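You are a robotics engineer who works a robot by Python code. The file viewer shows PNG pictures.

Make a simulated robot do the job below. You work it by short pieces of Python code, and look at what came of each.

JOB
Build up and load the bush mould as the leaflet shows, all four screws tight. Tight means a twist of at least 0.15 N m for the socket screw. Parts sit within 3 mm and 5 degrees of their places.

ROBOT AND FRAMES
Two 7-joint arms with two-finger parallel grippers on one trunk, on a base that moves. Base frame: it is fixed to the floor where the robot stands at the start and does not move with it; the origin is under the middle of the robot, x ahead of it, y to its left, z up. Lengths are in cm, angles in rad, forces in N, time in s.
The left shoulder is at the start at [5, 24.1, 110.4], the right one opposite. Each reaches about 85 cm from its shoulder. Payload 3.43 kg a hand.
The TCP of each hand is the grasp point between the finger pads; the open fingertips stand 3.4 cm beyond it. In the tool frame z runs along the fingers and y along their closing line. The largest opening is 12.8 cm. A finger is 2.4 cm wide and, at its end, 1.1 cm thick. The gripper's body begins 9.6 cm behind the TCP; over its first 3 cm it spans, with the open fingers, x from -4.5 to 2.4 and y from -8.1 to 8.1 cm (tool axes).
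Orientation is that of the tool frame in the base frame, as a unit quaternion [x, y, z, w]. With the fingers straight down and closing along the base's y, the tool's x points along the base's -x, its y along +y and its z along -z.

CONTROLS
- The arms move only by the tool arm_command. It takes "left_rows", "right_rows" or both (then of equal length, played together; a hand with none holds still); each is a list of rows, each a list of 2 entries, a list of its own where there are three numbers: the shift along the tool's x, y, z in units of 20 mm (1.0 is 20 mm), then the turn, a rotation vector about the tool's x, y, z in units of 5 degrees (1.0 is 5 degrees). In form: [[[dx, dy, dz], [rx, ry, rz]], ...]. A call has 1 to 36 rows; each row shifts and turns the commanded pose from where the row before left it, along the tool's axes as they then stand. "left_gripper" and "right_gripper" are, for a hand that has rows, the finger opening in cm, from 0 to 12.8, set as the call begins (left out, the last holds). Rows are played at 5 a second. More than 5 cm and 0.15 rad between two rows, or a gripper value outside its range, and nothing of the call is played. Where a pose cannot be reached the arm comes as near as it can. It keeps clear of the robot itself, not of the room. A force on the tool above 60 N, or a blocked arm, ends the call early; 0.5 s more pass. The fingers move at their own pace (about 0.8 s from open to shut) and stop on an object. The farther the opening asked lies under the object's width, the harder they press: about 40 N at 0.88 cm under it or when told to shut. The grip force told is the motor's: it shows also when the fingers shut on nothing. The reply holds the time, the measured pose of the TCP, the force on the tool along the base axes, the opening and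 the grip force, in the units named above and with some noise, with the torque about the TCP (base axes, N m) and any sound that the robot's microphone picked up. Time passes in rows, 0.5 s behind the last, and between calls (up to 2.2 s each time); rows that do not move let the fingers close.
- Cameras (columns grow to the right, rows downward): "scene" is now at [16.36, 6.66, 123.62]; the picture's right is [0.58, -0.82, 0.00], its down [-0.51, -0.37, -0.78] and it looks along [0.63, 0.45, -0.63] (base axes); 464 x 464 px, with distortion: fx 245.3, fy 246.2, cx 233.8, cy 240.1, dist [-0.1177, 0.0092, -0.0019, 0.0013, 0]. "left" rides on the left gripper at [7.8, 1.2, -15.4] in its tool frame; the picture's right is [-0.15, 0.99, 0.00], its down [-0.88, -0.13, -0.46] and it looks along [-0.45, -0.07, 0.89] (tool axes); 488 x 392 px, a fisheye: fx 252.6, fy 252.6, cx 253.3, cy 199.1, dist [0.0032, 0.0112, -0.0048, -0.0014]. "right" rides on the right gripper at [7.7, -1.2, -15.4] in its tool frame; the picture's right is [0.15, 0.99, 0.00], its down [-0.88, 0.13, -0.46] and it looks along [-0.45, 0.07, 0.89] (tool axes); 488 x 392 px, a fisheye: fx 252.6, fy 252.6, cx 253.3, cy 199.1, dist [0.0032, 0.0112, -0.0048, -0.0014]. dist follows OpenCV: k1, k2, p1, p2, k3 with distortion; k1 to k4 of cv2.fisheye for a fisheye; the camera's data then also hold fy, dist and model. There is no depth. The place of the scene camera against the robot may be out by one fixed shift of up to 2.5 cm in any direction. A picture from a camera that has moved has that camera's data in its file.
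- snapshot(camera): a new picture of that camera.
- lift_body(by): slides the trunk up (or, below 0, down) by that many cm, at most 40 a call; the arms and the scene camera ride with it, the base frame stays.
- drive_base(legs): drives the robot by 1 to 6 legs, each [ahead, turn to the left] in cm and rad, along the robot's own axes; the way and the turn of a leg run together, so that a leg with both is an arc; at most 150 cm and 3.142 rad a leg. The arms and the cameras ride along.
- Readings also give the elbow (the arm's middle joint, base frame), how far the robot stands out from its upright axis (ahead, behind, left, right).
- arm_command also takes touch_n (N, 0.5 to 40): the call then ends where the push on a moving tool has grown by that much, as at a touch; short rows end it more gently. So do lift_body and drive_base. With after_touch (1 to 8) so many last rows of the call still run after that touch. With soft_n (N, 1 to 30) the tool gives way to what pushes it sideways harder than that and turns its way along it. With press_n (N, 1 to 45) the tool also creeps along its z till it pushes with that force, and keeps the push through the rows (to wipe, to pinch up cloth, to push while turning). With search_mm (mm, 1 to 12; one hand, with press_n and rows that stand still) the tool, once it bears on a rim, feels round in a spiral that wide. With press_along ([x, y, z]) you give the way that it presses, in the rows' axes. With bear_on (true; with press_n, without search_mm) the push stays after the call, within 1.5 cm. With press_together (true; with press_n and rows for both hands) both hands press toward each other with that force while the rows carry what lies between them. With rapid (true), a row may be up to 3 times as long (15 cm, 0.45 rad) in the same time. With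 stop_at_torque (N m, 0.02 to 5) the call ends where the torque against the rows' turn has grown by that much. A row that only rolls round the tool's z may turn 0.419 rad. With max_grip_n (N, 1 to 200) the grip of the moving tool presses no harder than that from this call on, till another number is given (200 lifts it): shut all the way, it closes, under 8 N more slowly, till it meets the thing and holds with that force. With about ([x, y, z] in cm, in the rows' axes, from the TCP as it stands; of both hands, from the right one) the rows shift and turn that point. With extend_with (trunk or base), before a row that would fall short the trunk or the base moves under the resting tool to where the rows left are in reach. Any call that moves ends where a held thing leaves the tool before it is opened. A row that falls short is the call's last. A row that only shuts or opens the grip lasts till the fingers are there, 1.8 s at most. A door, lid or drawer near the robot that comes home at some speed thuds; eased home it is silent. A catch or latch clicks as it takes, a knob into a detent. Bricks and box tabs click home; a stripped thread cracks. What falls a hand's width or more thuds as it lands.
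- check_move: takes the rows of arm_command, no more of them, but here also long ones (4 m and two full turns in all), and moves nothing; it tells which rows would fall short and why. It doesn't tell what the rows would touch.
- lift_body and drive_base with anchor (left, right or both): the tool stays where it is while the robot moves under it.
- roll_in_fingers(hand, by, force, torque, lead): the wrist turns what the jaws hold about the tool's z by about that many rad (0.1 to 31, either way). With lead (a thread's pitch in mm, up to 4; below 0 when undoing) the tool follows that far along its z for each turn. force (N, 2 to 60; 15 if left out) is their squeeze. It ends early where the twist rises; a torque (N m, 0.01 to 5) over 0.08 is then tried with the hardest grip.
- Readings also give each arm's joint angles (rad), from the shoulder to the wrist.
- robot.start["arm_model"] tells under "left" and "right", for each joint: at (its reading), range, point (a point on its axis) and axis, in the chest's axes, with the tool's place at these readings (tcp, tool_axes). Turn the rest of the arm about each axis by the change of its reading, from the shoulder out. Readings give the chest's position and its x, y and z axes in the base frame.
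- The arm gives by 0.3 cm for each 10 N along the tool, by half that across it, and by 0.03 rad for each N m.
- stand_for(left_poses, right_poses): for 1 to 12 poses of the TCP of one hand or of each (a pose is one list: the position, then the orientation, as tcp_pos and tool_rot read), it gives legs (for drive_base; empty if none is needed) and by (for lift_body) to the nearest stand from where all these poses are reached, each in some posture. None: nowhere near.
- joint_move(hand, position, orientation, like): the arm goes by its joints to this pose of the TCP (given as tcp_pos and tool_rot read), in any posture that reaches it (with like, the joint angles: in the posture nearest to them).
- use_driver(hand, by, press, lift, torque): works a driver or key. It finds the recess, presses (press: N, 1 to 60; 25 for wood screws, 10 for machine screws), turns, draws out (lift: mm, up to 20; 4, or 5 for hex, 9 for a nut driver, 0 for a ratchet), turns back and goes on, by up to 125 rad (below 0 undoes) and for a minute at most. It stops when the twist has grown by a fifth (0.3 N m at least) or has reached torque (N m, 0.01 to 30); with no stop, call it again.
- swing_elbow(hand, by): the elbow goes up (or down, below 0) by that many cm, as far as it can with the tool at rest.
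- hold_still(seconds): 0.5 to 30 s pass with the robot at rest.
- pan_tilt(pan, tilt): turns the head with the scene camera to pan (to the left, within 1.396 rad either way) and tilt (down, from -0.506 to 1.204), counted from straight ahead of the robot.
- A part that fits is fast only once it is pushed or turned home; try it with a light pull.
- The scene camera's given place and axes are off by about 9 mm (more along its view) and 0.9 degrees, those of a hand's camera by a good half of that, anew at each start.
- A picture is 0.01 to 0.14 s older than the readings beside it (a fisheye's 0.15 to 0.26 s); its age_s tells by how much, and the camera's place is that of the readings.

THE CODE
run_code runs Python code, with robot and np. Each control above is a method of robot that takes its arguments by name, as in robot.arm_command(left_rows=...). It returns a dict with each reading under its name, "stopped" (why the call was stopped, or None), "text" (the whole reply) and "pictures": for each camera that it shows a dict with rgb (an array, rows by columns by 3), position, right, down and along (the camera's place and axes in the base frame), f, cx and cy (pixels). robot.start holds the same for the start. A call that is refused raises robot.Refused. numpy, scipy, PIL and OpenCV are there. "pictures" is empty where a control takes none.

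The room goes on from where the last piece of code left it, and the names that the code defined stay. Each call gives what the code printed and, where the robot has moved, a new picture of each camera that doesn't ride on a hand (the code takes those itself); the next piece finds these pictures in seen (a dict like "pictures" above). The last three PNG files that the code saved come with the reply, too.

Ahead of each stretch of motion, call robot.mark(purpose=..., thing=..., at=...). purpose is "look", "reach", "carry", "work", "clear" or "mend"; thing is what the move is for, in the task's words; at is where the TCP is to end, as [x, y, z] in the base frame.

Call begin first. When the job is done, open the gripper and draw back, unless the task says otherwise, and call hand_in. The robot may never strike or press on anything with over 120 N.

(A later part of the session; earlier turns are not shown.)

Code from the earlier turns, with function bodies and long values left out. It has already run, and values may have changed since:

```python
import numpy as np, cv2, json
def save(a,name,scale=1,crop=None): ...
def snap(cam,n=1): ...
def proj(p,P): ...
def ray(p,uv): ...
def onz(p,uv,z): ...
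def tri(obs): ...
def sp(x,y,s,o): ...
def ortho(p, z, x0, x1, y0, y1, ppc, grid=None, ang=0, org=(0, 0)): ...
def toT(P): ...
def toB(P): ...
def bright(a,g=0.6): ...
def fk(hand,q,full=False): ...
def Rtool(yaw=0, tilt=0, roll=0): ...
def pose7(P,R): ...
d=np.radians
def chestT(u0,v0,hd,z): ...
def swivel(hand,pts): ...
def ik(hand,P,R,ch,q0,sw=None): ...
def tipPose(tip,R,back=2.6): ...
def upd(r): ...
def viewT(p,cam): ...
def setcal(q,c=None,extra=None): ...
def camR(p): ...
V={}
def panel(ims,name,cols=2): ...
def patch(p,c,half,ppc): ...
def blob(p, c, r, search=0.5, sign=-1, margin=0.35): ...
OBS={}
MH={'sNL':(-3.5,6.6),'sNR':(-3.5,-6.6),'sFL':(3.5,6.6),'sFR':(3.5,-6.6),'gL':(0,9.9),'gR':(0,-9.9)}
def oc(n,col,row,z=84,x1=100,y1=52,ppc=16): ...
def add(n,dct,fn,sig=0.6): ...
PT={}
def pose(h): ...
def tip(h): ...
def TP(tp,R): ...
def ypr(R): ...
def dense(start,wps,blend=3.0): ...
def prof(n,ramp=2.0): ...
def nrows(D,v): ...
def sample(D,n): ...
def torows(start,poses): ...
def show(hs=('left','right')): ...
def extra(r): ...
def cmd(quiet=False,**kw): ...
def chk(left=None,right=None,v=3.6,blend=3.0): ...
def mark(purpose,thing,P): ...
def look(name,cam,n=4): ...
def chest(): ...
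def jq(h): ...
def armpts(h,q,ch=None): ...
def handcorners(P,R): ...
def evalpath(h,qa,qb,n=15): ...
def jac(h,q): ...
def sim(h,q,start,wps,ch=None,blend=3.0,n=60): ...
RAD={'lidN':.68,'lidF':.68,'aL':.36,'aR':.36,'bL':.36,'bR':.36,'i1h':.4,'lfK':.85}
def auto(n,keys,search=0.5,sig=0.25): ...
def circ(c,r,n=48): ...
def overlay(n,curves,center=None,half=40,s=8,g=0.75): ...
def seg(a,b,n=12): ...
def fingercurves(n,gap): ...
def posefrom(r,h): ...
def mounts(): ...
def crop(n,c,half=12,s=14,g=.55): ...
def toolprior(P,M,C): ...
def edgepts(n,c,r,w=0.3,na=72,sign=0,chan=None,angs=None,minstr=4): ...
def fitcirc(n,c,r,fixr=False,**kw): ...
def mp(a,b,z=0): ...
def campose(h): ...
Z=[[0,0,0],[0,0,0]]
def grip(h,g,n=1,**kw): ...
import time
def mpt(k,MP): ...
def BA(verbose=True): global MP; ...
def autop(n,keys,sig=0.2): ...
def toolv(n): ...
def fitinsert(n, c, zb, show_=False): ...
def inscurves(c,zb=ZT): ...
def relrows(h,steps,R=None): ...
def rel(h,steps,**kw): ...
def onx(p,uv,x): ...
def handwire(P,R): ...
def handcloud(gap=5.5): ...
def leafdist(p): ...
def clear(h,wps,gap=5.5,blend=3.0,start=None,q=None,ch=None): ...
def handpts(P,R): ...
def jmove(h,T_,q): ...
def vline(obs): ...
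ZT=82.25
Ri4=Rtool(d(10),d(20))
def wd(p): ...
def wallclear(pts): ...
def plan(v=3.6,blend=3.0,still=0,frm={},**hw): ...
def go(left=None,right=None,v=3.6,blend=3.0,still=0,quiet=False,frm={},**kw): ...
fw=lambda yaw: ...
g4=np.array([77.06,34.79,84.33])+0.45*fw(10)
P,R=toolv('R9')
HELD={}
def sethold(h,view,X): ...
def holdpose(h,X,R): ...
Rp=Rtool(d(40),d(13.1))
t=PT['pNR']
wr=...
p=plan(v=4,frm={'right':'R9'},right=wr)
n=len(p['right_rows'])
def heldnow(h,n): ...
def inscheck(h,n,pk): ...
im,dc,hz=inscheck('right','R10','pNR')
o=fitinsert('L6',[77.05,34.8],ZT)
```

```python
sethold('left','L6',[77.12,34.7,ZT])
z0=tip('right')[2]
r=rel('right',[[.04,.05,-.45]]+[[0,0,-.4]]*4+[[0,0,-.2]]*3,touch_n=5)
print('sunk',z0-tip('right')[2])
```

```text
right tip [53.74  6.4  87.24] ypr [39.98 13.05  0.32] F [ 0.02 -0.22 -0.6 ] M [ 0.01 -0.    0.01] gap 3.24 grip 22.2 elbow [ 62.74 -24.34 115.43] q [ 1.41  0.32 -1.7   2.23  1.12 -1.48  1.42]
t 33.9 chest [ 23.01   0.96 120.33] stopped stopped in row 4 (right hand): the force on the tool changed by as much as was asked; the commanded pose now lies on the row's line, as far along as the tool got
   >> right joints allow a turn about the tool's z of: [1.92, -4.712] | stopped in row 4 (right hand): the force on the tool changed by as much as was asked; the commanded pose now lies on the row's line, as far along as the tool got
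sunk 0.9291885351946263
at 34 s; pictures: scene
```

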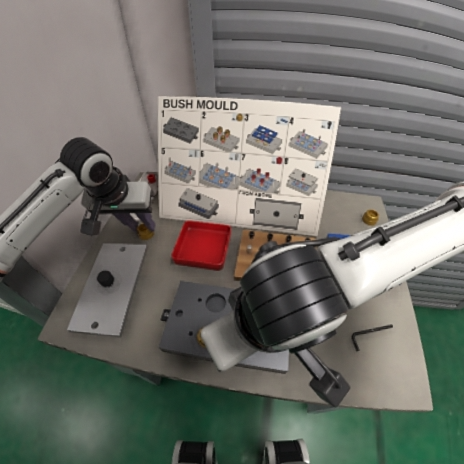

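```python
look('R11','right')
auto('R11',['sNR','sFR','sFL','gR','lidN','aL','bL'],search=.6); autop('R11',['FL'])
dd=BA(['R10','R11'])
im,dc,hz=inscheck('right','R11','pNR'); print(hz)
P,R=toolv('R11'); print(P+3.4*R[:,2],ypr(R))
im2,dc,hz=inscheck('right','R10','pNR')
panel([im,im2],'a.png')
```

```text
R11 sNR off [-0.06 -0.1 ] r 0.41 con -48 rms 2.8 
R11 sFR off [-0.1 -0.1] r 0.38 con -51 rms 2.2 
R11 sFL off [-0.1  -0.17] r 0.36 con -53 rms 2.8 
R11 gR off [-0.09 -0.08] r 0.71 con -52 rms 4.0 
R11 lidN off [-0.06 -0.36] r 0.70 con -89 rms 5.2 
R11 aL off [-0.12 -0.06] r 0.41 con -65 rms 3.3 
R11 bL off [-0.15 -0.1 ] r 0.39 con -67 rms 2.7 
R11 FL off [-0.1  -0.16] (72, 0.01)
scene0 [-0.61 -0.08  1.7 ] [ 0.37 -0.21  0.73] sd [0.16 0.2  0.18] [0.14 0.12 0.11]
scene [-0.68 -0.27  1.79] [ 0.38 -0.2   0.75] sd [0.1  0.14 0.15] [0.13 0.1  0.09]
left [ 0.    0.56 -0.88] [0.03 0.06 0.15] sd [0.03 0.09 0.13] [0.1  0.08 0.07]
right [0.1  0.09 0.69] [-0.05 -0.16  0.04] sd [0.03 0.09 0.13] [0.09 0.07 0.06]
mould [56.856, 9.213, 85.271, -0.002, 3.395, 6.393, 9.578, 3.098] sd [0.08 0.04 0.14 0.   0.01 0.01 0.02 0.01]
R10 15 rms 0.33 extra [-0.08  0.15 -0.18] [-0.02 -0.15  0.01] {}
R11 8 rms 0.06 extra [ 0.    0.08 -0.01] [-0.06  0.05 -0.  ] {}
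model [53.46  6.27 85.14] pocket [53.45  6.12 85.27]
{'hole': array([53.46,  6.21]), 'inner far': (array([53.51,  6.24,  1.24]), 40, 0.013), 'outer far': (array([53.45,  6.17,  1.65]), 40, 0.01), 'foot near': (array([53.56,  6.3 ,  1.96]), 40, 0.008)}
measured [53.51  6.24] correction [-0.05 -0.12]
-0.13453381194024416
[53.77  6.54 87.24] [40.13 13.1   0.37]
model [53.37  6.09 86.28] pocket [53.45  6.12 85.27]
{'hole': array([53.19,  6.19]), 'inner far': (array([53.44,  6.09,  1.25]), 39, 0.011), 'outer far': (array([53.35,  6.01,  1.65]), 40, 0.012), 'foot near': (array([53.42,  6.1 ,  1.96]), 40, 0.014)}
measured [53.4   6.07] correction [0.05 0.06]
at 34 s; pictures: a.png
```

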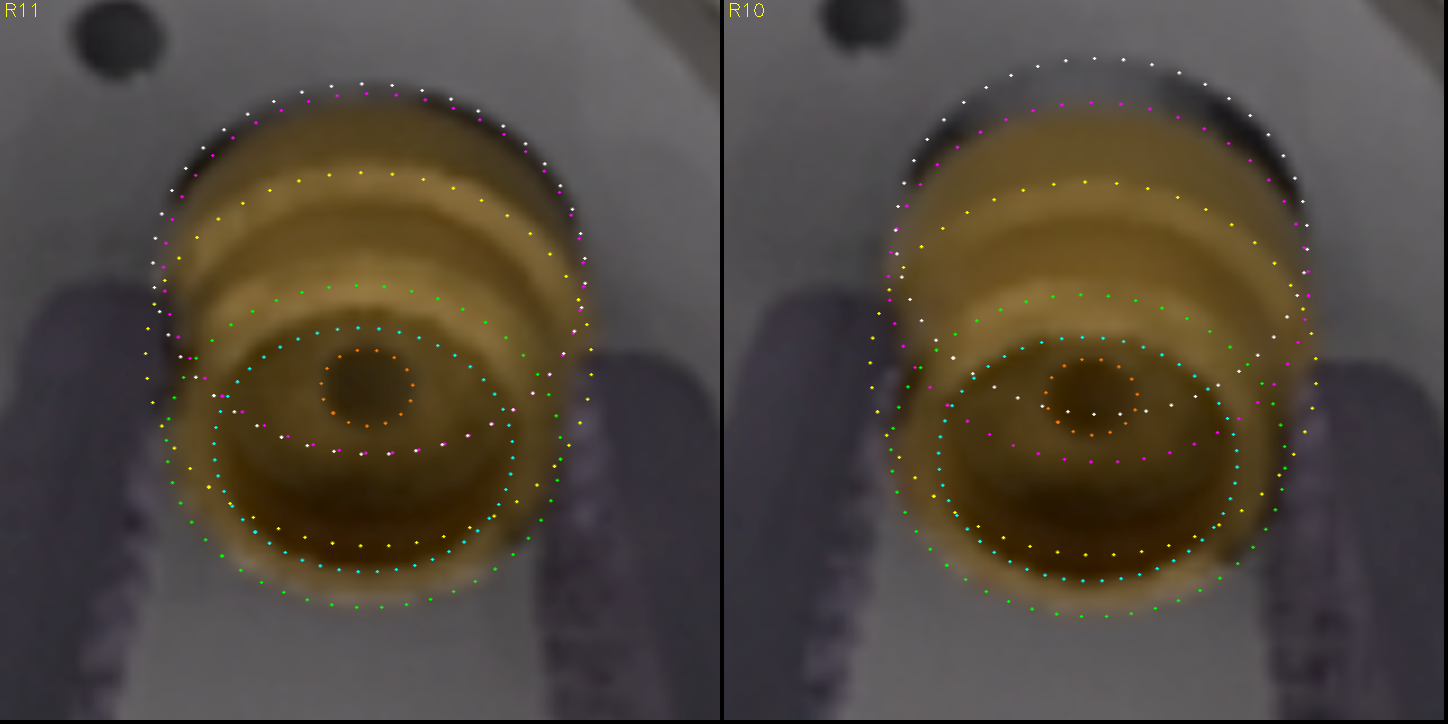

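```python
def look(name,cam,n=4):
    time.sleep(0.8); robot.snapshot(camera=cam)
    V[name]=viewT(snap(cam,n),cam)
    if cam!='scene': V[name]['tool']=pose(cam)
    return V[name]
z0=tip('right')[2]
r=rel('right',[[-.06,-.12,0.0]]+[[0,0,-.2]]*8,touch_n=7)
print('sunk',z0-tip('right')[2])
```

```text
right tip [53.74  6.35 85.91] ypr [40.03 13.26  0.2 ] F [ 3.56 -0.8   1.4 ] M [-0.05 -0.04 -0.02] gap 3.24 grip 22.0 elbow [ 62.37 -24.37 114.51] q [ 1.38  0.32 -1.73  2.23  1.07 -1.47  1.42]
t 35.9 chest [ 23.02   0.95 120.34] stopped None
   >> right joints allow a turn about the tool's z of: [1.92, -4.887]
sunk 1.3272451220715595
at 36 s; pictures: scene
```

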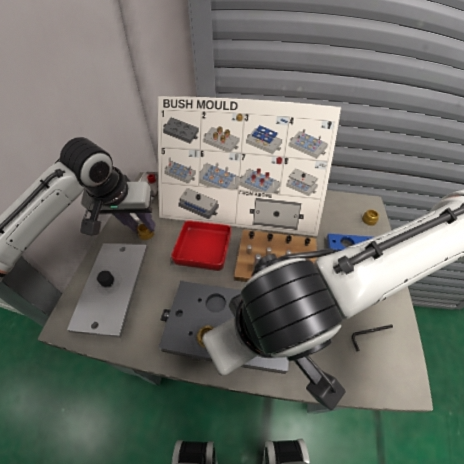

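```python
mark('clear','brass insert',pose('right')[0])
r=grip('right',4.8,quiet=True)
Ri3=Rtool(d(20),d(12)); t=PT['pFL']; RpL=Rtool(d(-15),d(20))
wr=[TP(tip('right')+[0,0,4.5],pose('right')[1]),TP([68,-14,92.5],Rtool(d(28),d(12))),TP([91,-23.9,87.7],Ri3)]
wl=[holdpose('left',[76.5,34,87.8],Rtool(d(8),d(20))),holdpose('left',[t[0]+.5,t[1]+1,87.8],RpL),holdpose('left',[t[0],t[1],t[2]+.6],RpL)]
clear('right',wr,4.8); clear('left',wl,3.3)
mark('carry','brass insert to the far left pocket',holdpose('left',t-[0,0,1.5],RpL)[0])
r=go(left=wl,right=wr,v=4.2,still=1)
look('L7','left'); look('R12','right'); look('S5','scene')
save(V['L7']['rgb'],'l0.png',2.4); save(V['R12']['rgb'],'r0.png',2)
```

```text
>> right joints allow a turn about the tool's z of: [1.92, -4.887]
right leaflet 8.9 wall 39.3 arm axis to wall 47.8 ikerr 0.00 q [ 1.45  0.79 -1.56  1.1   1.5  -1.25  0.15] elbow [ 58.49 -38.14 117.46] low elbow 114.6
left leaflet 4.8 wall 9.4 arm axis to wall 8.0 ikerr 0.00 q [ 0.8   0.43 -1.08  2.21  0.72 -1.84  0.92] elbow [ 42.87  40.34 100.84] low elbow 101.1
left tip [60.89 12.03 87.9 ] ypr [-14.91  19.87   0.26] F [ 0.44 -0.5  -2.2 ] M [ 0.03  0.02 -0.02] gap 3.26 grip 21.9 elbow [ 43.9   41.5  103.34] q [ 0.9   0.46 -1.18  2.2   0.79 -1.77  1.  ]
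right tip [ 90.92 -23.84  87.51] ypr [20.   11.59 -0.27] F [ 0.43 -0.28 -0.2 ] M [0.02 0.03 0.  ] gap 4.77 grip 0.0 elbow [ 58.36 -38.09 117.52] q [ 1.45  0.78 -1.57  1.09  1.5  -1.25  0.14]
t 40.6 chest [ 23.02   0.98 120.3 ] stopped None
   >> left joints allow a turn about the tool's z of: [4.887, -2.269] | right joints allow a turn about the tool's z of: [2.793, -3.142]
at 41 s; pictures: scene, l0.png, r0.png
```

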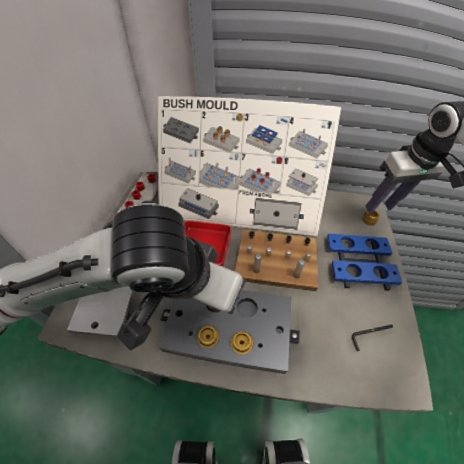

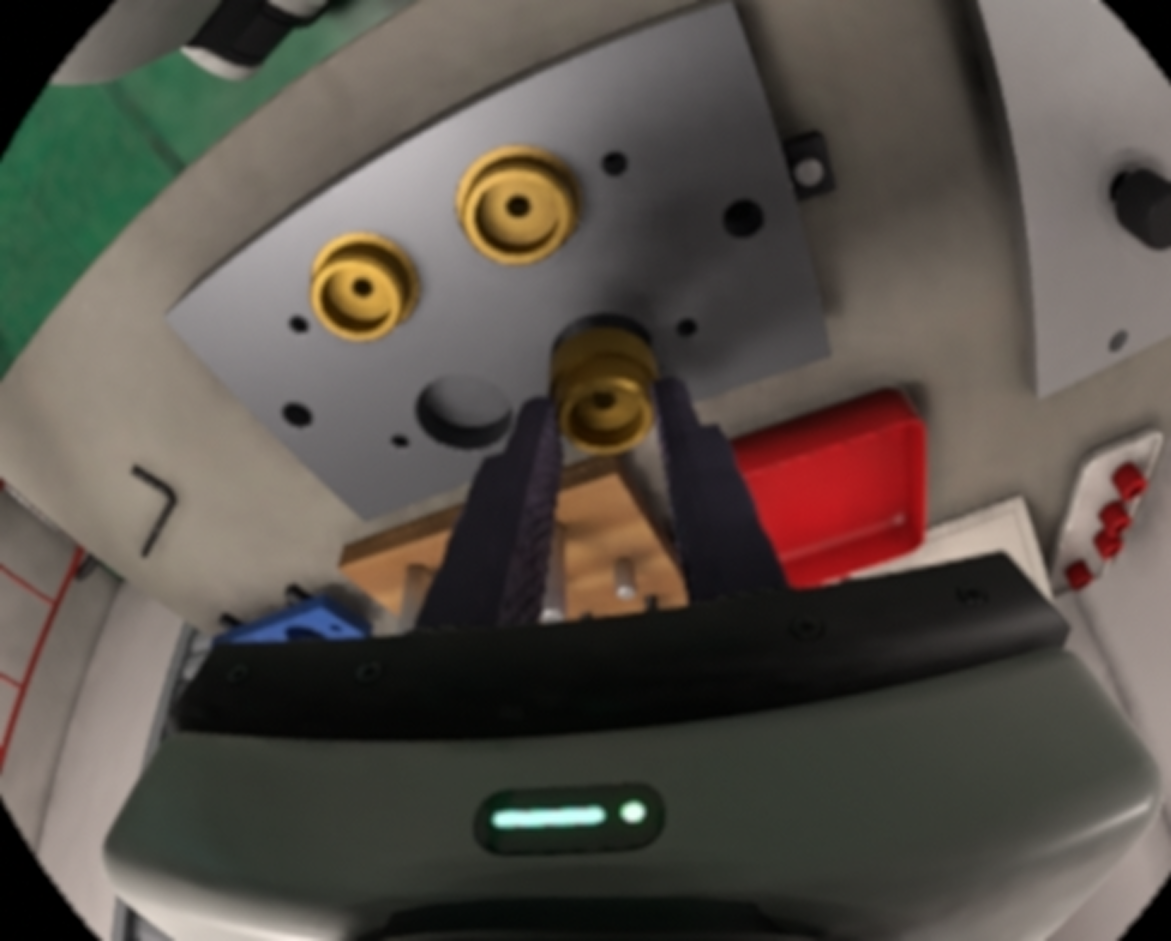

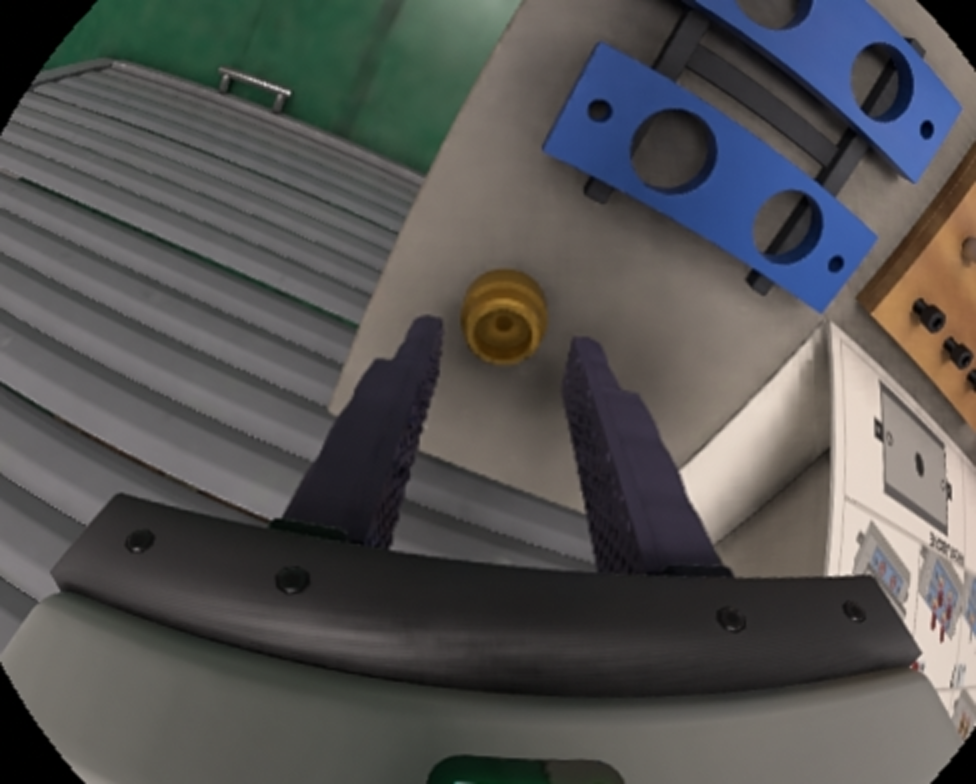

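```python
for k in [k for k in OBS if k[0]=='R10']: del OBS[k]
RAD.update({k:.39 for k in MH if k[0]=='s'})
auto('L7',['sNL','sNR','sFL','sFR','gL','gR','lidF']); auto('R12',['aL','bL','bR'])
add('L7',dict(keyS=(133,468),keyL=(145,556),lfBL=(1021,497),b1=(1134,485),b2=(1119,521),b3=(1111,547),b4=(1082,579),wFR=(341,566),c1=(626,592)),lambda c,r:sp(c,r,2.4,(0,0)),0.7)
add('R12',dict(lfBR=(829,319),lfR=(878,430),lfK=(920,464),s4=(935,322),s3=(964,359)),lambda c,r:sp(c,r,2,(0,0)),0.6)
dd=BA(['L7','R12'])
im,dcL,hzL=inscheck('left','L7','pFL'); print(hzL)
o=fitinsert('R12',[91.45,-23.74],ZT); print(o); P,R=toolv('R12'); print(P+3.4*R[:,2],ypr(R))
for k in ('pNL','pNR'): print(k,fitinsert('L7',PT[k],83.75),PT[k])
panel([im]+[overlay('L7',inscurves(PT[k],83.75)[:2]+[circ(PT[k],2.01)],half=40,s=9) for k in ('pNL','pNR')],'a.png',3)
```

```text
L7 sNL off [0.   0.01] r 0.39 con -67 rms 2.5 
L7 sNR off [ 0.06 -0.02] r 0.35 con -131 rms 3.0 
L7 sFL off [-0.    0.07] r 0.35 con -49 rms 2.3 
L7 sFR off [0.05 0.03] r 0.32 con -94 rms 2.2 
L7 gL off [0.   0.05] r 0.69 con -45 rms 1.7 
L7 gR off [ 0.08 -0.03] r 0.66 con -103 rms 2.5 
L7 lidF off [-0.17  0.01] r 0.69 con -64 rms 2.0 
R12 aL off [0.04 0.07] r 0.43 con -106 rms 3.5 
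R12 bL off [0.02 0.07] r 0.43 con -82 rms 3.4 
R12 bR off [0.01 0.07] r 0.46 con -60 rms 4.4 
scene0 [-0.62 -0.18  1.71] [ 0.3  -0.2   0.71] sd [0.16 0.19 0.18] [0.13 0.12 0.11]
scene [-0.7  -0.35  1.8 ] [ 0.32 -0.19  0.73] sd [0.1  0.14 0.15] [0.12 0.1  0.08]
left [ 0.01  0.56 -0.86] [-0.    0.04  0.19] sd [0.03 0.09 0.13] [0.1  0.07 0.06]
right [0.1 0.1 0.7] [-0.07 -0.12  0.03] sd [0.03 0.09 0.13] [0.09 0.07 0.06]
mould [56.869, 9.22, 85.302, -0.002, 3.392, 6.389, 9.577, 3.098] sd [0.08 0.04 0.14 0.   0.01 0.01 0.02 0.01]
L7 16 rms 0.25 extra [-0.04 -0.01  0.  ] [-0.04 -0.04  0.19] {}
R12 8 rms 0.33 extra [-0.03 -0.02 -0.02] [ 0.01 -0.   -0.04] {}
model [60.48 12.1  85.7 ] pocket [60.27 12.31 85.3 ]
{'hole': array([60.44, 12.14]), 'inner far': (array([60.46, 12.11,  1.27]), 40, 0.011), 'outer far': (array([60.45, 12.1 ,  1.65]), 40, 0.019), 'foot near': (array([60.55, 12.14,  1.96]), 40, 0.013)}
measured [60.49 12.12] correction [-0.22  0.19]
0.393196661163671
{'hole': array([ 91.36, -24.02]), 'inner far': (array([ 91.47, -23.81,   1.29]), 40, 0.008), 'outer far': (array([ 91.39, -23.84,   1.65]), 40, 0.009), 'foot near': (array([ 91.53, -23.79,   1.96]), 40, 0.007)}
[ 90.92 -23.89  87.36] [20.14 11.65 -0.12]
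pNL {'hole': array([53.44, 12.33]), 'inner far': (array([53.41, 12.37,  1.28]), 40, 0.006), 'outer far': (array([53.38, 12.37,  1.65]), 40, 0.009), 'foot near': (array([53.75, 12.1 ,  1.96]), 40, 0.022)} [53.48 12.32 85.3 ]
pNR {'hole': array([53.43,  6.15]), 'inner far': (array([53.43,  6.16,  1.24]), 40, 0.004), 'outer far': (array([53.39,  6.21,  1.65]), 40, 0.012), 'foot near': None} [53.47  6.13 85.3 ]
at 41 s; pictures: none, as the robot has not moved
```

```python
g3=np.array([91.45,-23.81,84.17])+0.3*fw(20)
P,R=toolv('R12'); dr=g3-(P+3.4*R[:,2]); print(dr)
sl=[[-.13,.11,-.05],[-.09,.08,-.08],[0,0,-.1]]+[[0,0,-.25]]*6+[[0,0,-.17]]*2
w=np.diff(np.r_[0,prof(len(sl))]); wx=np.r_[.3,.3,.25,.15,np.zeros(len(sl)-4)]
sr=[[dr[0]*a,dr[1]*a,dr[2]*b] for a,b in zip(wx,w)]
z0=tip('left')[2]
r=cmd(left_rows=relrows('left',sl),right_rows=relrows('right',sr),touch_n=7)
print('sunk',z0-tip('left')[2])
look('L8','left'); look('R13','right')
auto('L8',['sNL','sNR','sFL','sFR','gL','gR']); auto('R13',['aL','bL','bR']); dd=BA(['L8','R13'])
im,dcL,hzL=inscheck('left','L8','pFL'); print(hzL)
o=fitinsert('R13',[91.45,-23.8],ZT); print(o); P,R=toolv('R13'); print(P+3.4*R[:,2],ypr(R))
panel([im,overlay('R13',inscurves([91.45,-23.81],ZT),half=40,s=9)],'a.png')
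```

```text
[ 0.81  0.18 -3.19]
left tip [60.64 12.29 85.79] ypr [-14.91  19.87   0.26] F [-0.37 -0.39 -1.3 ] M [0.02 0.   0.01] gap 3.26 grip 22.3 elbow [ 43.11  42.   102.62] q [ 0.87  0.48 -1.21  2.19  0.74 -1.72  0.99]
right tip [ 91.74 -23.83  84.26] ypr [19.99 11.69 -0.31] F [ 0.87 -0.25 -0.4 ] M [-0.02 -0.02 -0.05] gap 4.77 grip 0.0 elbow [ 58.88 -36.71 116.12] q [ 1.39  0.73 -1.56  1.    1.49 -1.2   0.11]
t 43.2 chest [ 23.02   0.97 120.3 ] stopped None
   >> left joints allow a turn about the tool's z of: [4.887, -2.443] | right joints allow a turn about the tool's z of: [2.793, -2.967]
sunk 2.1099999999999994
L8 sNL off [-0.07  0.11] r 0.39 con -60 rms 2.1 
L8 sNR off [-0.02  0.14] r 0.36 con -122 rms 2.4 
L8 sFL off [-0.1   0.15] r 0.36 con -43 rms 2.4 
L8 sFR off [-0.09  0.18] r 0.32 con -92 rms 2.5 
L8 gL off [-0.08  0.12] r 0.69 con -46 rms 1.4 
L8 gR off [-0.02  0.14] r 0.66 con -97 rms 2.4 
R13 aL off [0.44 0.29] r 0.50 con -130 rms 26.1 
R13 bL off [-0.08 -0.16] r 0.44 con -79 rms 4.0 
R13 bR off [-0.08 -0.17] r 0.45 con -60 rms 5.2 
scene0 [-0.63 -0.18  1.73] [ 0.29 -0.19  0.72] sd [0.16 0.19 0.18] [0.13 0.12 0.11]
scene [-0.71 -0.34  1.82] [ 0.31 -0.18  0.75] sd [0.1  0.14 0.14] [0.12 0.1  0.08]
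left [ 0.01  0.56 -0.83] [-0.01  0.01  0.23] sd [0.03 0.09 0.12] [0.09 0.07 0.06]
right [0.1  0.1  0.73] [-0.06 -0.13  0.04] sd [0.03 0.09 0.12] [0.09 0.07 0.06]
mould [56.876, 9.226, 85.275, -0.002, 3.391, 6.39, 9.579, 3.098] sd [0.07 0.03 0.14 0.   0.01 0.01 0.02 0.01]
L8 6 rms 0.13 extra [-0.07  0.07  0.02] [-0.05 -0.07  0.1 ] {}
R13 3 rms 3.34 extra [0.08 0.09 0.08] [-0.03  0.02 -0.  ] {'aL': [0.7, -8.1]}
model [60.3  12.29 83.71] pocket [60.27 12.32 85.28]
{'hole': array([60.28, 12.32]), 'inner far': (array([60.29, 12.3 ,  1.27]), 40, 0.006), 'outer far': (array([60.27, 12.31,  1.65]), 40, 0.01), 'foot near': None}
Traceback (most recent call last):
  File "code48", line 12, in <module>
    im,dcL,hzL=inscheck('left','L8','pFL'); print(hzL)
               ~~~~~~~~^^^^^^^^^^^^^^^^^^^
  File "code42", line 9, in inscheck
    c=np.mean([o[k][0][:2] for k in ('inner far','outer far','foot near')],0); print('measured',c,'correction',PT[pk][:2]-c)
               ~~~~^^^
TypeError: 'NoneType' object is not subscriptable
at 43 s; pictures: scene
```

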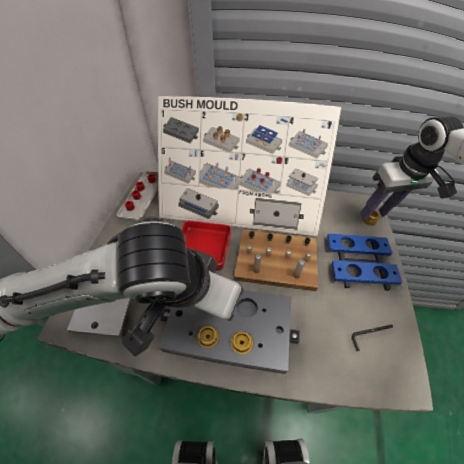

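```python
OBS.pop(('R13','aL'),None)
def auto(n,keys,search=0.5,sig=0.25,quiet=False):
    for k in keys:
        r=RAD.get(k,0.7)
        u=proj(V[n],PT[k])[0]; H,W=V[n]['rgb'].shape[:2]
        if not(8<u[0]<W-8 and 8<u[1]<H-8): continue
        uv,i=blob(V[n],PT[k],r,search=search)
        ok=i['con']<-15 and abs(i['r']/r-1)<0.22 and i['rms']<0.12*abs(i['con'])
        if not quiet or not ok: print(n,k,'off',i['xy']-PT[k][:2],'r %.2f con %.0f rms %.1f'%(i['r'],i['con'],i['rms']),'' if ok else 'REJECTED')
        if ok: OBS[n,k]=(uv,sig)
def inscheck(h,n,pk):
    X=heldnow(h,n); o=fitinsert(n,X,X[2]); print('model',X,'pocket',PT[pk]); print(o)
    c=np.mean([o[k][0][:2] for k in ('inner far','outer far','foot near') if o[k] is not None],0); print('measured',c,'correction',PT[pk][:2]-c)
    return overlay(n,inscurves(c,X[2])+[circ(PT[pk],2.01)],half=40,s=9),PT[pk][:2]-c,X[2]-PT[pk][2]
dd=BA(False)
o=fitinsert('R13',[91.45,-23.8],ZT); print(o); P,R=toolv('R13'); print(P+3.4*R[:,2],ypr(R))
mark('reach','brass insert (far right)',pose('right')[0])
r=cmd(left_rows=[Z],right_rows=[Z],left_gripper=4.8,right_gripper=0,max_grip_n=25)
look('R14','right'); auto('R14',['bL','bR']); dd=BA(False)
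o=fitinsert('R14',[91.45,-23.8],ZT); print(o)
c=np.mean([o[k][0][:2] for k in ('inner far','outer far','foot near')],0); sethold('right','R14',[c[0],c[1],ZT])
t=PT['pFR']; Rp=Rtool(d(35),d(ypr(toolv('R14')[1])[1]))
wr=[holdpose('right',[91,-23.5,87.5],toolv('R14')[1]),holdpose('right',[64,-10,88.3],Rp),holdpose('right',[t[0],t[1]-1,87.9],Rp),holdpose('right',[t[0],t[1],t[2]+.6],Rp)]
LPARK=TP([72,38,91],Rtool(d(10),d(22)))
wl=[TP(tip('left')+[0,0,4.5],pose('left')[1]),LPARK]
clear('right',wr,3.3); clear('left',wl,4.8)
```

```text
{'hole': array([ 91.17, -23.64]), 'inner far': (array([ 91.45, -23.85,   1.28]), 40, 0.006), 'outer far': (array([ 91.34, -23.89,   1.65]), 40, 0.011), 'foot near': (array([ 91.51, -23.82,   1.96]), 40, 0.005)}
[ 91.75 -23.7   84.15] [20.09 11.82 -0.22]
left tip [60.66 12.29 85.79] ypr [-14.91  19.98   0.26] F [ 0.07 -0.35 -0.8 ] M [-0.03  0.   -0.01] gap 4.77 grip 0.1 elbow [ 43.11  42.   102.62] q [ 0.87  0.48 -1.21  2.19  0.74 -1.72  0.99]
right tip [ 91.74 -23.84  84.26] ypr [19.98 11.65 -0.42] F [ 0.3  -0.34  0.4 ] M [-0.01 -0.04  0.02] gap 3.37 grip 23.9 elbow [ 58.88 -36.71 116.12] q [ 1.39  0.73 -1.56  1.    1.49 -1.2   0.11]
t 44.4 chest [ 23.01   0.97 120.3 ] stopped None
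   >> left joints allow a turn about the tool's z of: [4.887, -2.443] | right joints allow a turn about the tool's z of: [2.793, -2.967]
R14 bL off [-0.08 -0.04] r 0.43 con -77 rms 3.5 
R14 bR off [-0.09 -0.05] r 0.45 con -60 rms 3.9 
{'hole': array([ 91.47, -24.32]), 'inner far': (array([ 91.51, -23.92,   1.25]), 40, 0.012), 'outer far': (array([ 91.38, -23.97,   1.65]), 40, 0.01), 'foot near': (array([ 91.54, -23.91,   1.96]), 40, 0.004)}
right leaflet 8.4 wall 38.6 arm axis to wall 47.3 ikerr 0.00 q [ 1.43  0.38 -1.64  2.05  1.2  -1.46  1.26] elbow [ 62.62 -26.13 115.89] low elbow 116.0
left leaflet 12.7 wall 6.2 arm axis to wall 6.7 ikerr 0.00 q [ 0.93  0.88 -0.87  1.85  0.96 -1.56  0.74] elbow [ 36.98  51.2  108.78] low elbow 102.5
at 44 s; pictures: scene
```

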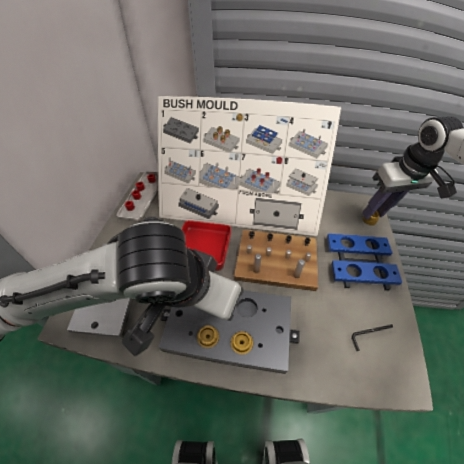

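```python
for tp,yw,tl in (([68,35,88.5],0,22),([66,35,89],0,25),([67,34,88],5,25),([64,36,89],0,28),([68,36,89],10,28)):
    LPARK=TP(tp,Rtool(d(yw),d(tl))); wl=[TP(tip('left')+[0,0,3.6],pose('left')[1]),LPARK]; print(tp,yw,tl,end=' '); clear('left',wl,4.8)
print(onz(V['S5'],[105,277],87))
```

```text
[68, 35, 88.5] 0 22 left leaflet 15.4 wall 8.6 arm axis to wall 8.6 ikerr 0.00 q [ 0.84  0.97 -0.9   2.01  0.98 -1.46  0.69] elbow [ 33.93  52.52 108.67] low elbow 102.5
[66, 35, 89] 0 25 left leaflet 17.5 wall 8.6 arm axis to wall 10.0 ikerr 0.00 q [ 0.78  1.06 -0.89  2.13  0.96 -1.4   0.75] elbow [ 31.38  53.71 109.55] low elbow 102.5
[67, 34, 88] 5 25 left leaflet 15.9 wall 10.0 arm axis to wall 10.3 ikerr 0.00 q [ 0.79  0.98 -0.92  2.11  0.87 -1.45  0.86] elbow [ 33.2   52.55 108.13] low elbow 102.5
[64, 36, 89] 0 28 left leaflet 19.4 wall 7.6 arm axis to wall 10.6 ikerr 0.00 q [ 0.71  1.19 -0.88  2.23  0.92 -1.29  0.79] elbow [ 28.07  55.   111.31] low elbow 102.5
[68, 36, 89] 10 28 left leaflet 15.2 wall 8.4 arm axis to wall 10.1 ikerr 0.00 q [ 0.79  1.   -0.9   2.11  0.83 -1.44  0.93] elbow [ 32.69  52.88 108.48] low elbow 102.5
[[60.81 36.11 87.  ]]
at 44 s; pictures: none, as the robot has not moved
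```

```python
LPARK=TP([67,34,89.3],Rtool(d(5),d(25))); wl=[TP(tip('left')+[0,0,3.8],pose('left')[1]),LPARK]
mark('carry','brass insert to the far right pocket',holdpose('right',t-[0,0,1.5],Rp)[0])
r=go(left=wl,right=wr,v=4.0,still=1,frm={'right':'R14'})
look('R15','right')
auto('R15',['sNR','sFR','gR','aL','bL'],search=.6); dd=BA(['R15'])
im,dc,hz=inscheck('right','R15','pFR'); print(hz)
save(V['R15']['rgb'],'r0.png',2.4); panel([im],'a.png',1)
```

```text
left tip [67.01 33.96 89.32] ypr [ 5.05 25.16 -0.13] F [ 0.23  1.09 -0.2 ] M [ 0.01  0.06 -0.01] gap 4.77 grip 0.1 elbow [ 33.05  52.54 108.8 ] q [ 0.81  0.98 -0.91  2.11  0.9  -1.47  0.85]
right tip [60.51  6.48 87.99] ypr [35.13 11.47  0.42] F [ 0.72 -0.08 -1.7 ] M [-0.   -0.01  0.01] gap 3.37 grip 23.9 elbow [ 62.54 -26.06 116.08] q [ 1.43  0.37 -1.64  2.04  1.21 -1.46  1.26]
t 48.2 chest [ 22.97   1.01 120.43] stopped None
   >> left joints allow a turn about the tool's z of: [4.014, -2.967] | right joints allow a turn about the tool's z of: [2.094, -4.363]
R15 sNR off [ 0.05 -0.04] r 0.43 con -59 rms 5.3 
R15 sFR off [ 0.07 -0.05] r 0.40 con -43 rms 2.3 
R15 gR off [ 0.03 -0.01] r 0.76 con -77 rms 11.4 REJECTED
R15 aL off [ 0.08 -0.02] r 0.41 con -62 rms 2.2 
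R15 bL off [ 0.05 -0.01] r 0.40 con -71 rms 2.8 
scene0 [-0.63 -0.17  1.74] [ 0.29 -0.19  0.73] sd [0.15 0.19 0.18] [0.13 0.12 0.11]
scene [-0.7  -0.34  1.83] [ 0.31 -0.17  0.75] sd [0.1  0.14 0.14] [0.12 0.1  0.08]
left [ 0.01  0.55 -0.81] [-0.02  0.01  0.23] sd [0.03 0.09 0.12] [0.09 0.07 0.06]
right [0.11 0.1  0.74] [-0.06 -0.14  0.06] sd [0.03 0.09 0.12] [0.09 0.07 0.06]
mould [56.884, 9.221, 85.267, -0.002, 3.392, 6.39, 9.579, 3.098] sd [0.07 0.03 0.13 0.   0.01 0.01 0.02 0.01]
R15 4 rms 0.06 extra [ 0.06 -0.01 -0.01] [ 0.   -0.02  0.03] {}
model [60.16  6.4  86.07] pocket [60.27  6.11 85.27]
{'hole': array([59.95,  6.5 ]), 'inner far': (array([60.22,  6.39,  1.25]), 39, 0.014), 'outer far': (array([60.11,  6.33,  1.65]), 40, 0.006), 'foot near': (array([60.21,  6.42,  1.96]), 40, 0.006)}
measured [60.18  6.38] correction [ 0.09 -0.26]
0.8043514577094442
at 48 s; pictures: scene, r0.png, a.png
```

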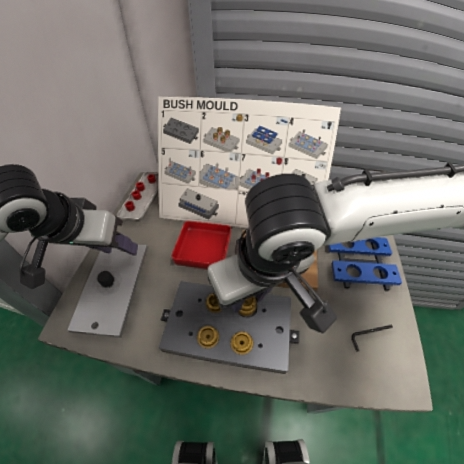

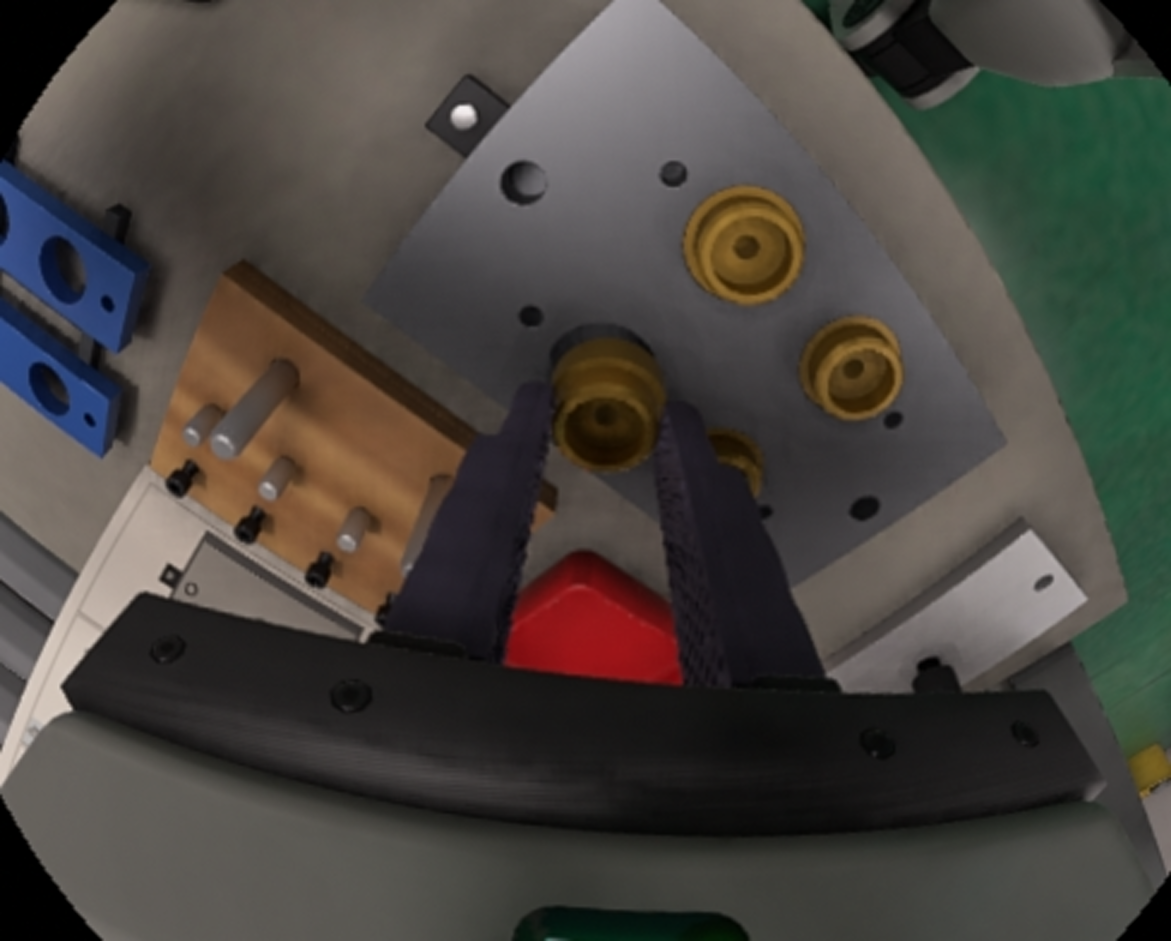

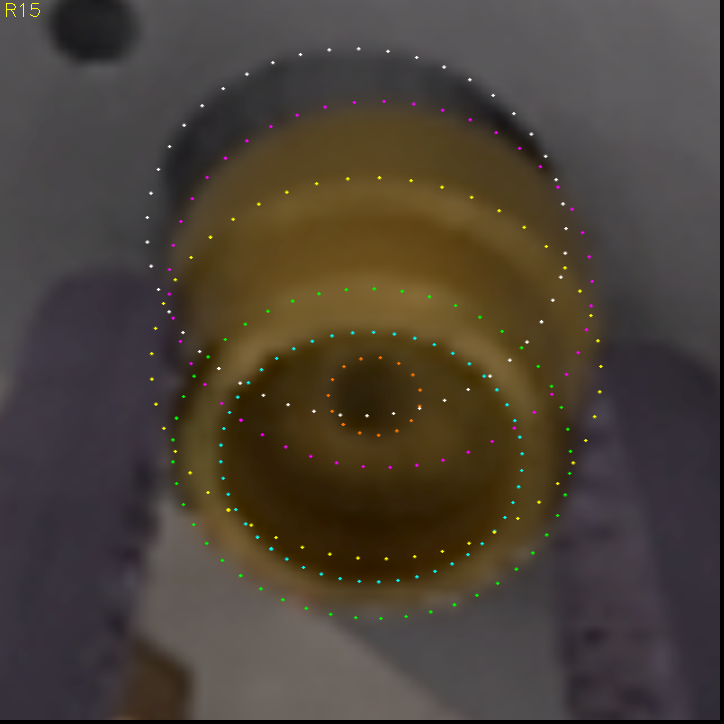

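```python
auto('R15',['sNL','gL','lidN']); dd=BA(False)
im,dc,hz=inscheck('right','R15','pFR'); print(hz)
z0=tip('right')[2]
r=rel('right',[[dc[0]*.6,dc[1]*.6,-.15],[dc[0]*.4,dc[1]*.4,-.25],[0,0,-(hz-.4)]]+[[0,0,-.27]]*5+[[0,0,-.18]]*2,touch_n=7)
print('sunk',z0-tip('right')[2],'expected',hz+1.55)
```

```text
R15 sNL off [-0.02  0.05] r 0.40 con -51 rms 2.8 
R15 gL off [-0.    0.07] r 0.71 con -51 rms 2.0 
R15 lidN off [-0.04  0.07] r 0.72 con -104 rms 5.3 
model [60.18  6.4  86.04] pocket [60.27  6.11 85.27]
{'hole': array([59.96,  6.5 ]), 'inner far': (array([60.24,  6.39,  1.25]), 39, 0.014), 'outer far': (array([60.12,  6.32,  1.65]), 40, 0.006), 'foot near': (array([60.22,  6.42,  1.96]), 40, 0.006)}
measured [60.19  6.38] correction [ 0.08 -0.27]
0.7668443740895299
right tip [60.56  6.22 85.65] ypr [35.14 11.62  0.46] F [-1.92  2.18  1.9 ] M [0.05 0.02 0.  ] gap 3.37 grip 22.9 elbow [ 62.24 -26.59 115.08] q [ 1.39  0.38 -1.68  2.03  1.15 -1.42  1.25]
t 50.4 chest [ 22.94   1.02 120.44] stopped None
   >> right joints allow a turn about the tool's z of: [2.094, -4.363]
sunk 2.3381433000565153 expected 2.3168443740895297
at 50 s; pictures: scene
```

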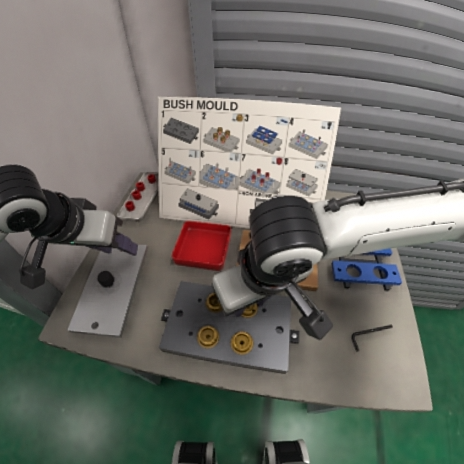

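```python
for k in ('aL','aR','bL','bR'): print(k,PT[k],BA.sd[k])
def stripframe(a,b):
    c=(PT[a]+PT[b])/2; e=PT[a]-PT[b]; L=np.linalg.norm(e[:2]); return c,np.arctan2(e[1],e[0]),L
def stripcurves(c,ang,hw=2.4,hl=7.8,th=1.2,rb=1.72):
    e=np.array([np.cos(ang),np.sin(ang),0]); f=np.array([-e[1],e[0],0]); c=np.array(c,float)
    k=[c+e*a*hl+f*b*hw for a,b in ((1,1),(1,-1),(-1,-1),(-1,1),(1,1))]
    top=np.concatenate([seg(k[i],k[i+1],30 if i%2 else 12) for i in range(4)])
    return [top,np.concatenate([circ(c+s*3.1*e,rb) for s in (1,-1)]+[circ(c+s*6.39*e,.42,14) for s in (1,-1)]),top-[0,0,th]]
cA,aA,LA_=stripframe('aL','aR'); cB,aB,LB_=stripframe('bL','bR'); print(cA,np.degrees(aA),LA_,cB,np.degrees(aB),LB_)
for n in ('R7','R12','R13'):
    e=np.array([np.cos(aB),np.sin(aB),0])
    print(n,[ (fitcirc(n,cB+s*3.1*e,1.72,sign=1,chan=lambda s:s[...,2]),(cB+s*3.1*e)[:2]) for s in (1,-1)])
panel([overlay('R12',stripcurves(cB,aB)+stripcurves(cA,aA),center=cB,half=110,s=4),overlay('R15',stripcurves(cB,aB)+stripcurves(cA,aA),center=cA+[3,5,0],half=55,s=8)],'a.png')
```

```text
aL [ 72.53 -12.93  84.39] [0.08 0.04 0.13]
aR [ 73.38 -25.73  84.37] [0.15 0.14 0.22]
bL [ 80.51 -12.42  84.38] [0.07 0.05 0.13]
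bR [ 81.35 -25.2   84.34] [0.08 0.05 0.15]
[ 72.95 -19.33  84.38] 93.80733470844848 12.827479893993509 [ 80.93 -18.81  84.36] 93.754188777672 12.810720366776344
R7 [((array([ 80.74, -15.71,   1.75]), 72, 0.006), array([ 80.73, -15.72])), ((array([ 81.14, -21.9 ,   1.75]), 72, 0.006), array([ 81.14, -21.91]))]
R12 [((array([ 80.73, -15.71,   1.74]), 72, 0.006), array([ 80.73, -15.72])), ((array([ 81.15, -21.91,   1.75]), 72, 0.008), array([ 81.14, -21.91]))]
R13 [((array([ 80.73, -15.71,   1.74]), 72, 0.01), array([ 80.73, -15.72])), ((array([ 81.14, -21.91,   1.75]), 72, 0.007), array([ 81.14, -21.91]))]
at 50 s; pictures: a.png
```

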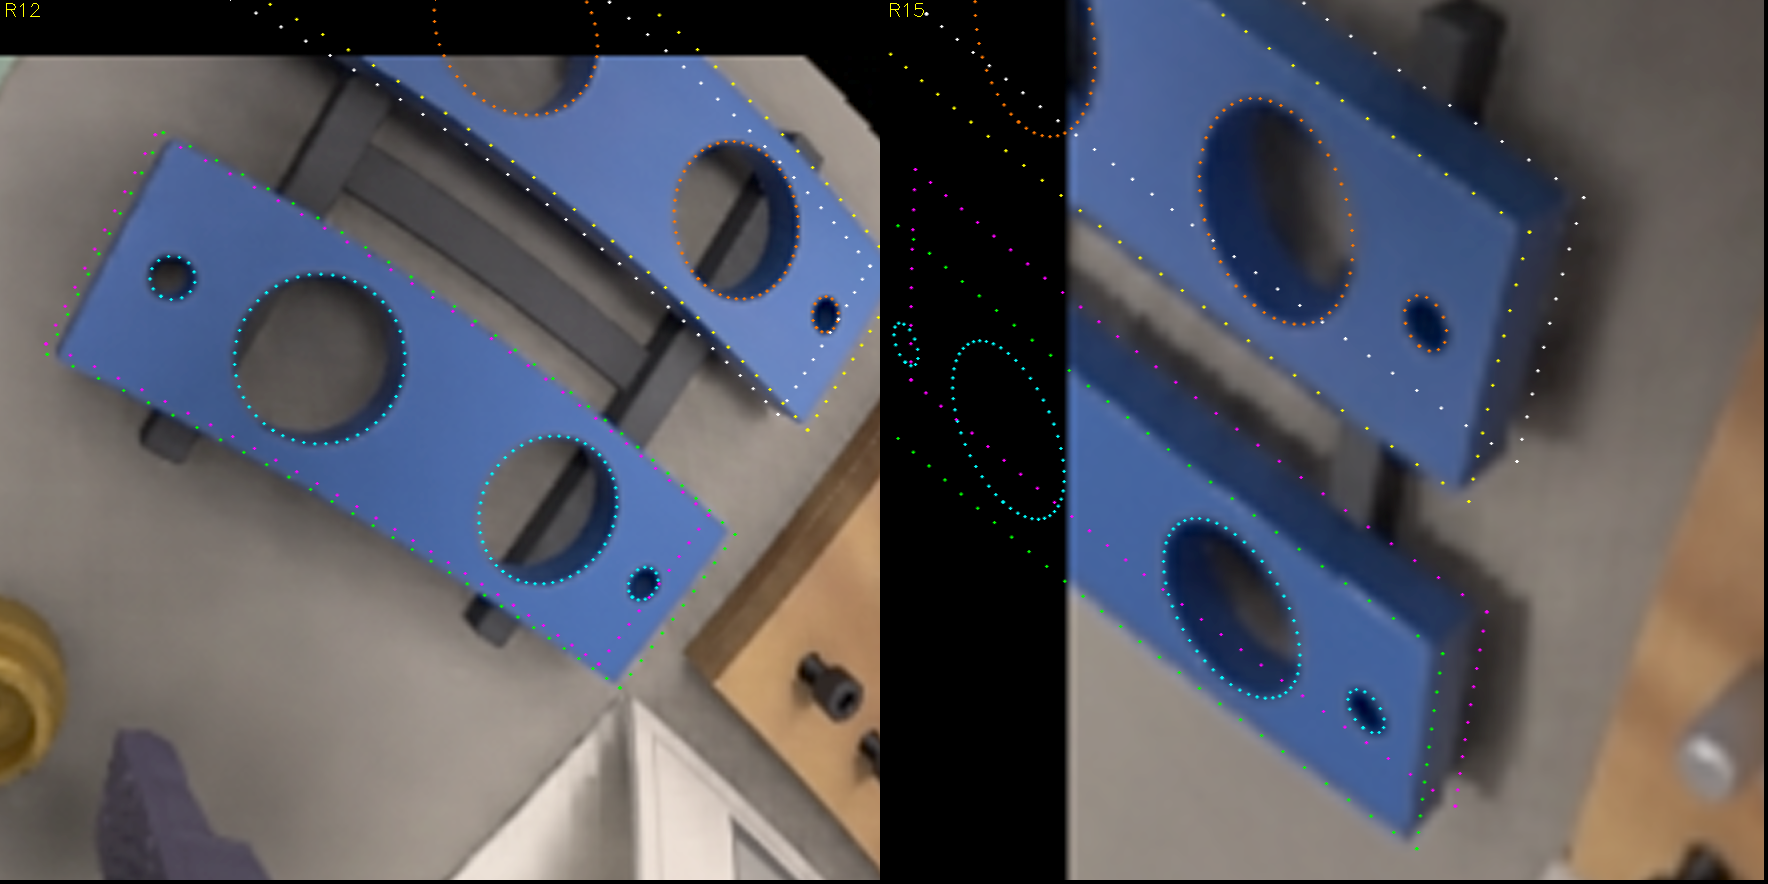

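```python
mark('clear','brass insert',pose('right')[0])
r=grip('right',5.8,quiet=True)
RsA=Rtool(aA,0)
wr=[TP(tip('right')+[0,0,4.5],pose('right')[1]),TP([63,-10,92],Rtool(d(65),d(4))),TP([cA[0],cA[1],89.5],RsA),TP([cA[0],cA[1],86.2],RsA)]
clear('right',wr,5.8)
mark('reach','blue strip (near)',TP([cA[0],cA[1],83.5],RsA)[0])
r=go(right=wr,v=3.8,still=1)
look('R16','right'); look('S6','scene')
save(V['R16']['rgb'],'r0.png',2.4); save(V['S6']['rgb'],'a.png',8,(155,275,305,375))
```

```text
>> right joints allow a turn about the tool's z of: [2.094, -4.363]
right leaflet 11.6 wall 38.7 arm axis to wall 46.9 ikerr 0.00 q [ 1.46  0.98 -1.65  1.78  1.47 -1.41 -0.65] elbow [ 54.88 -42.87 118.1 ] low elbow 115.0
right tip [ 72.8  -19.36  85.92] ypr [93.77  0.26  0.02] F [ 0.17  0.15 -0.6 ] M [-0.01  0.    0.  ] gap 5.76 grip 0.1 elbow [ 54.92 -42.98 117.92] q [ 1.47  0.99 -1.67  1.79  1.48 -1.4  -0.65]
t 54.4 chest [ 22.91   0.98 120.11] stopped None
   >> right joints allow a turn about the tool's z of: [3.665, -2.269]
at 54 s; pictures: scene, r0.png, a.png
```

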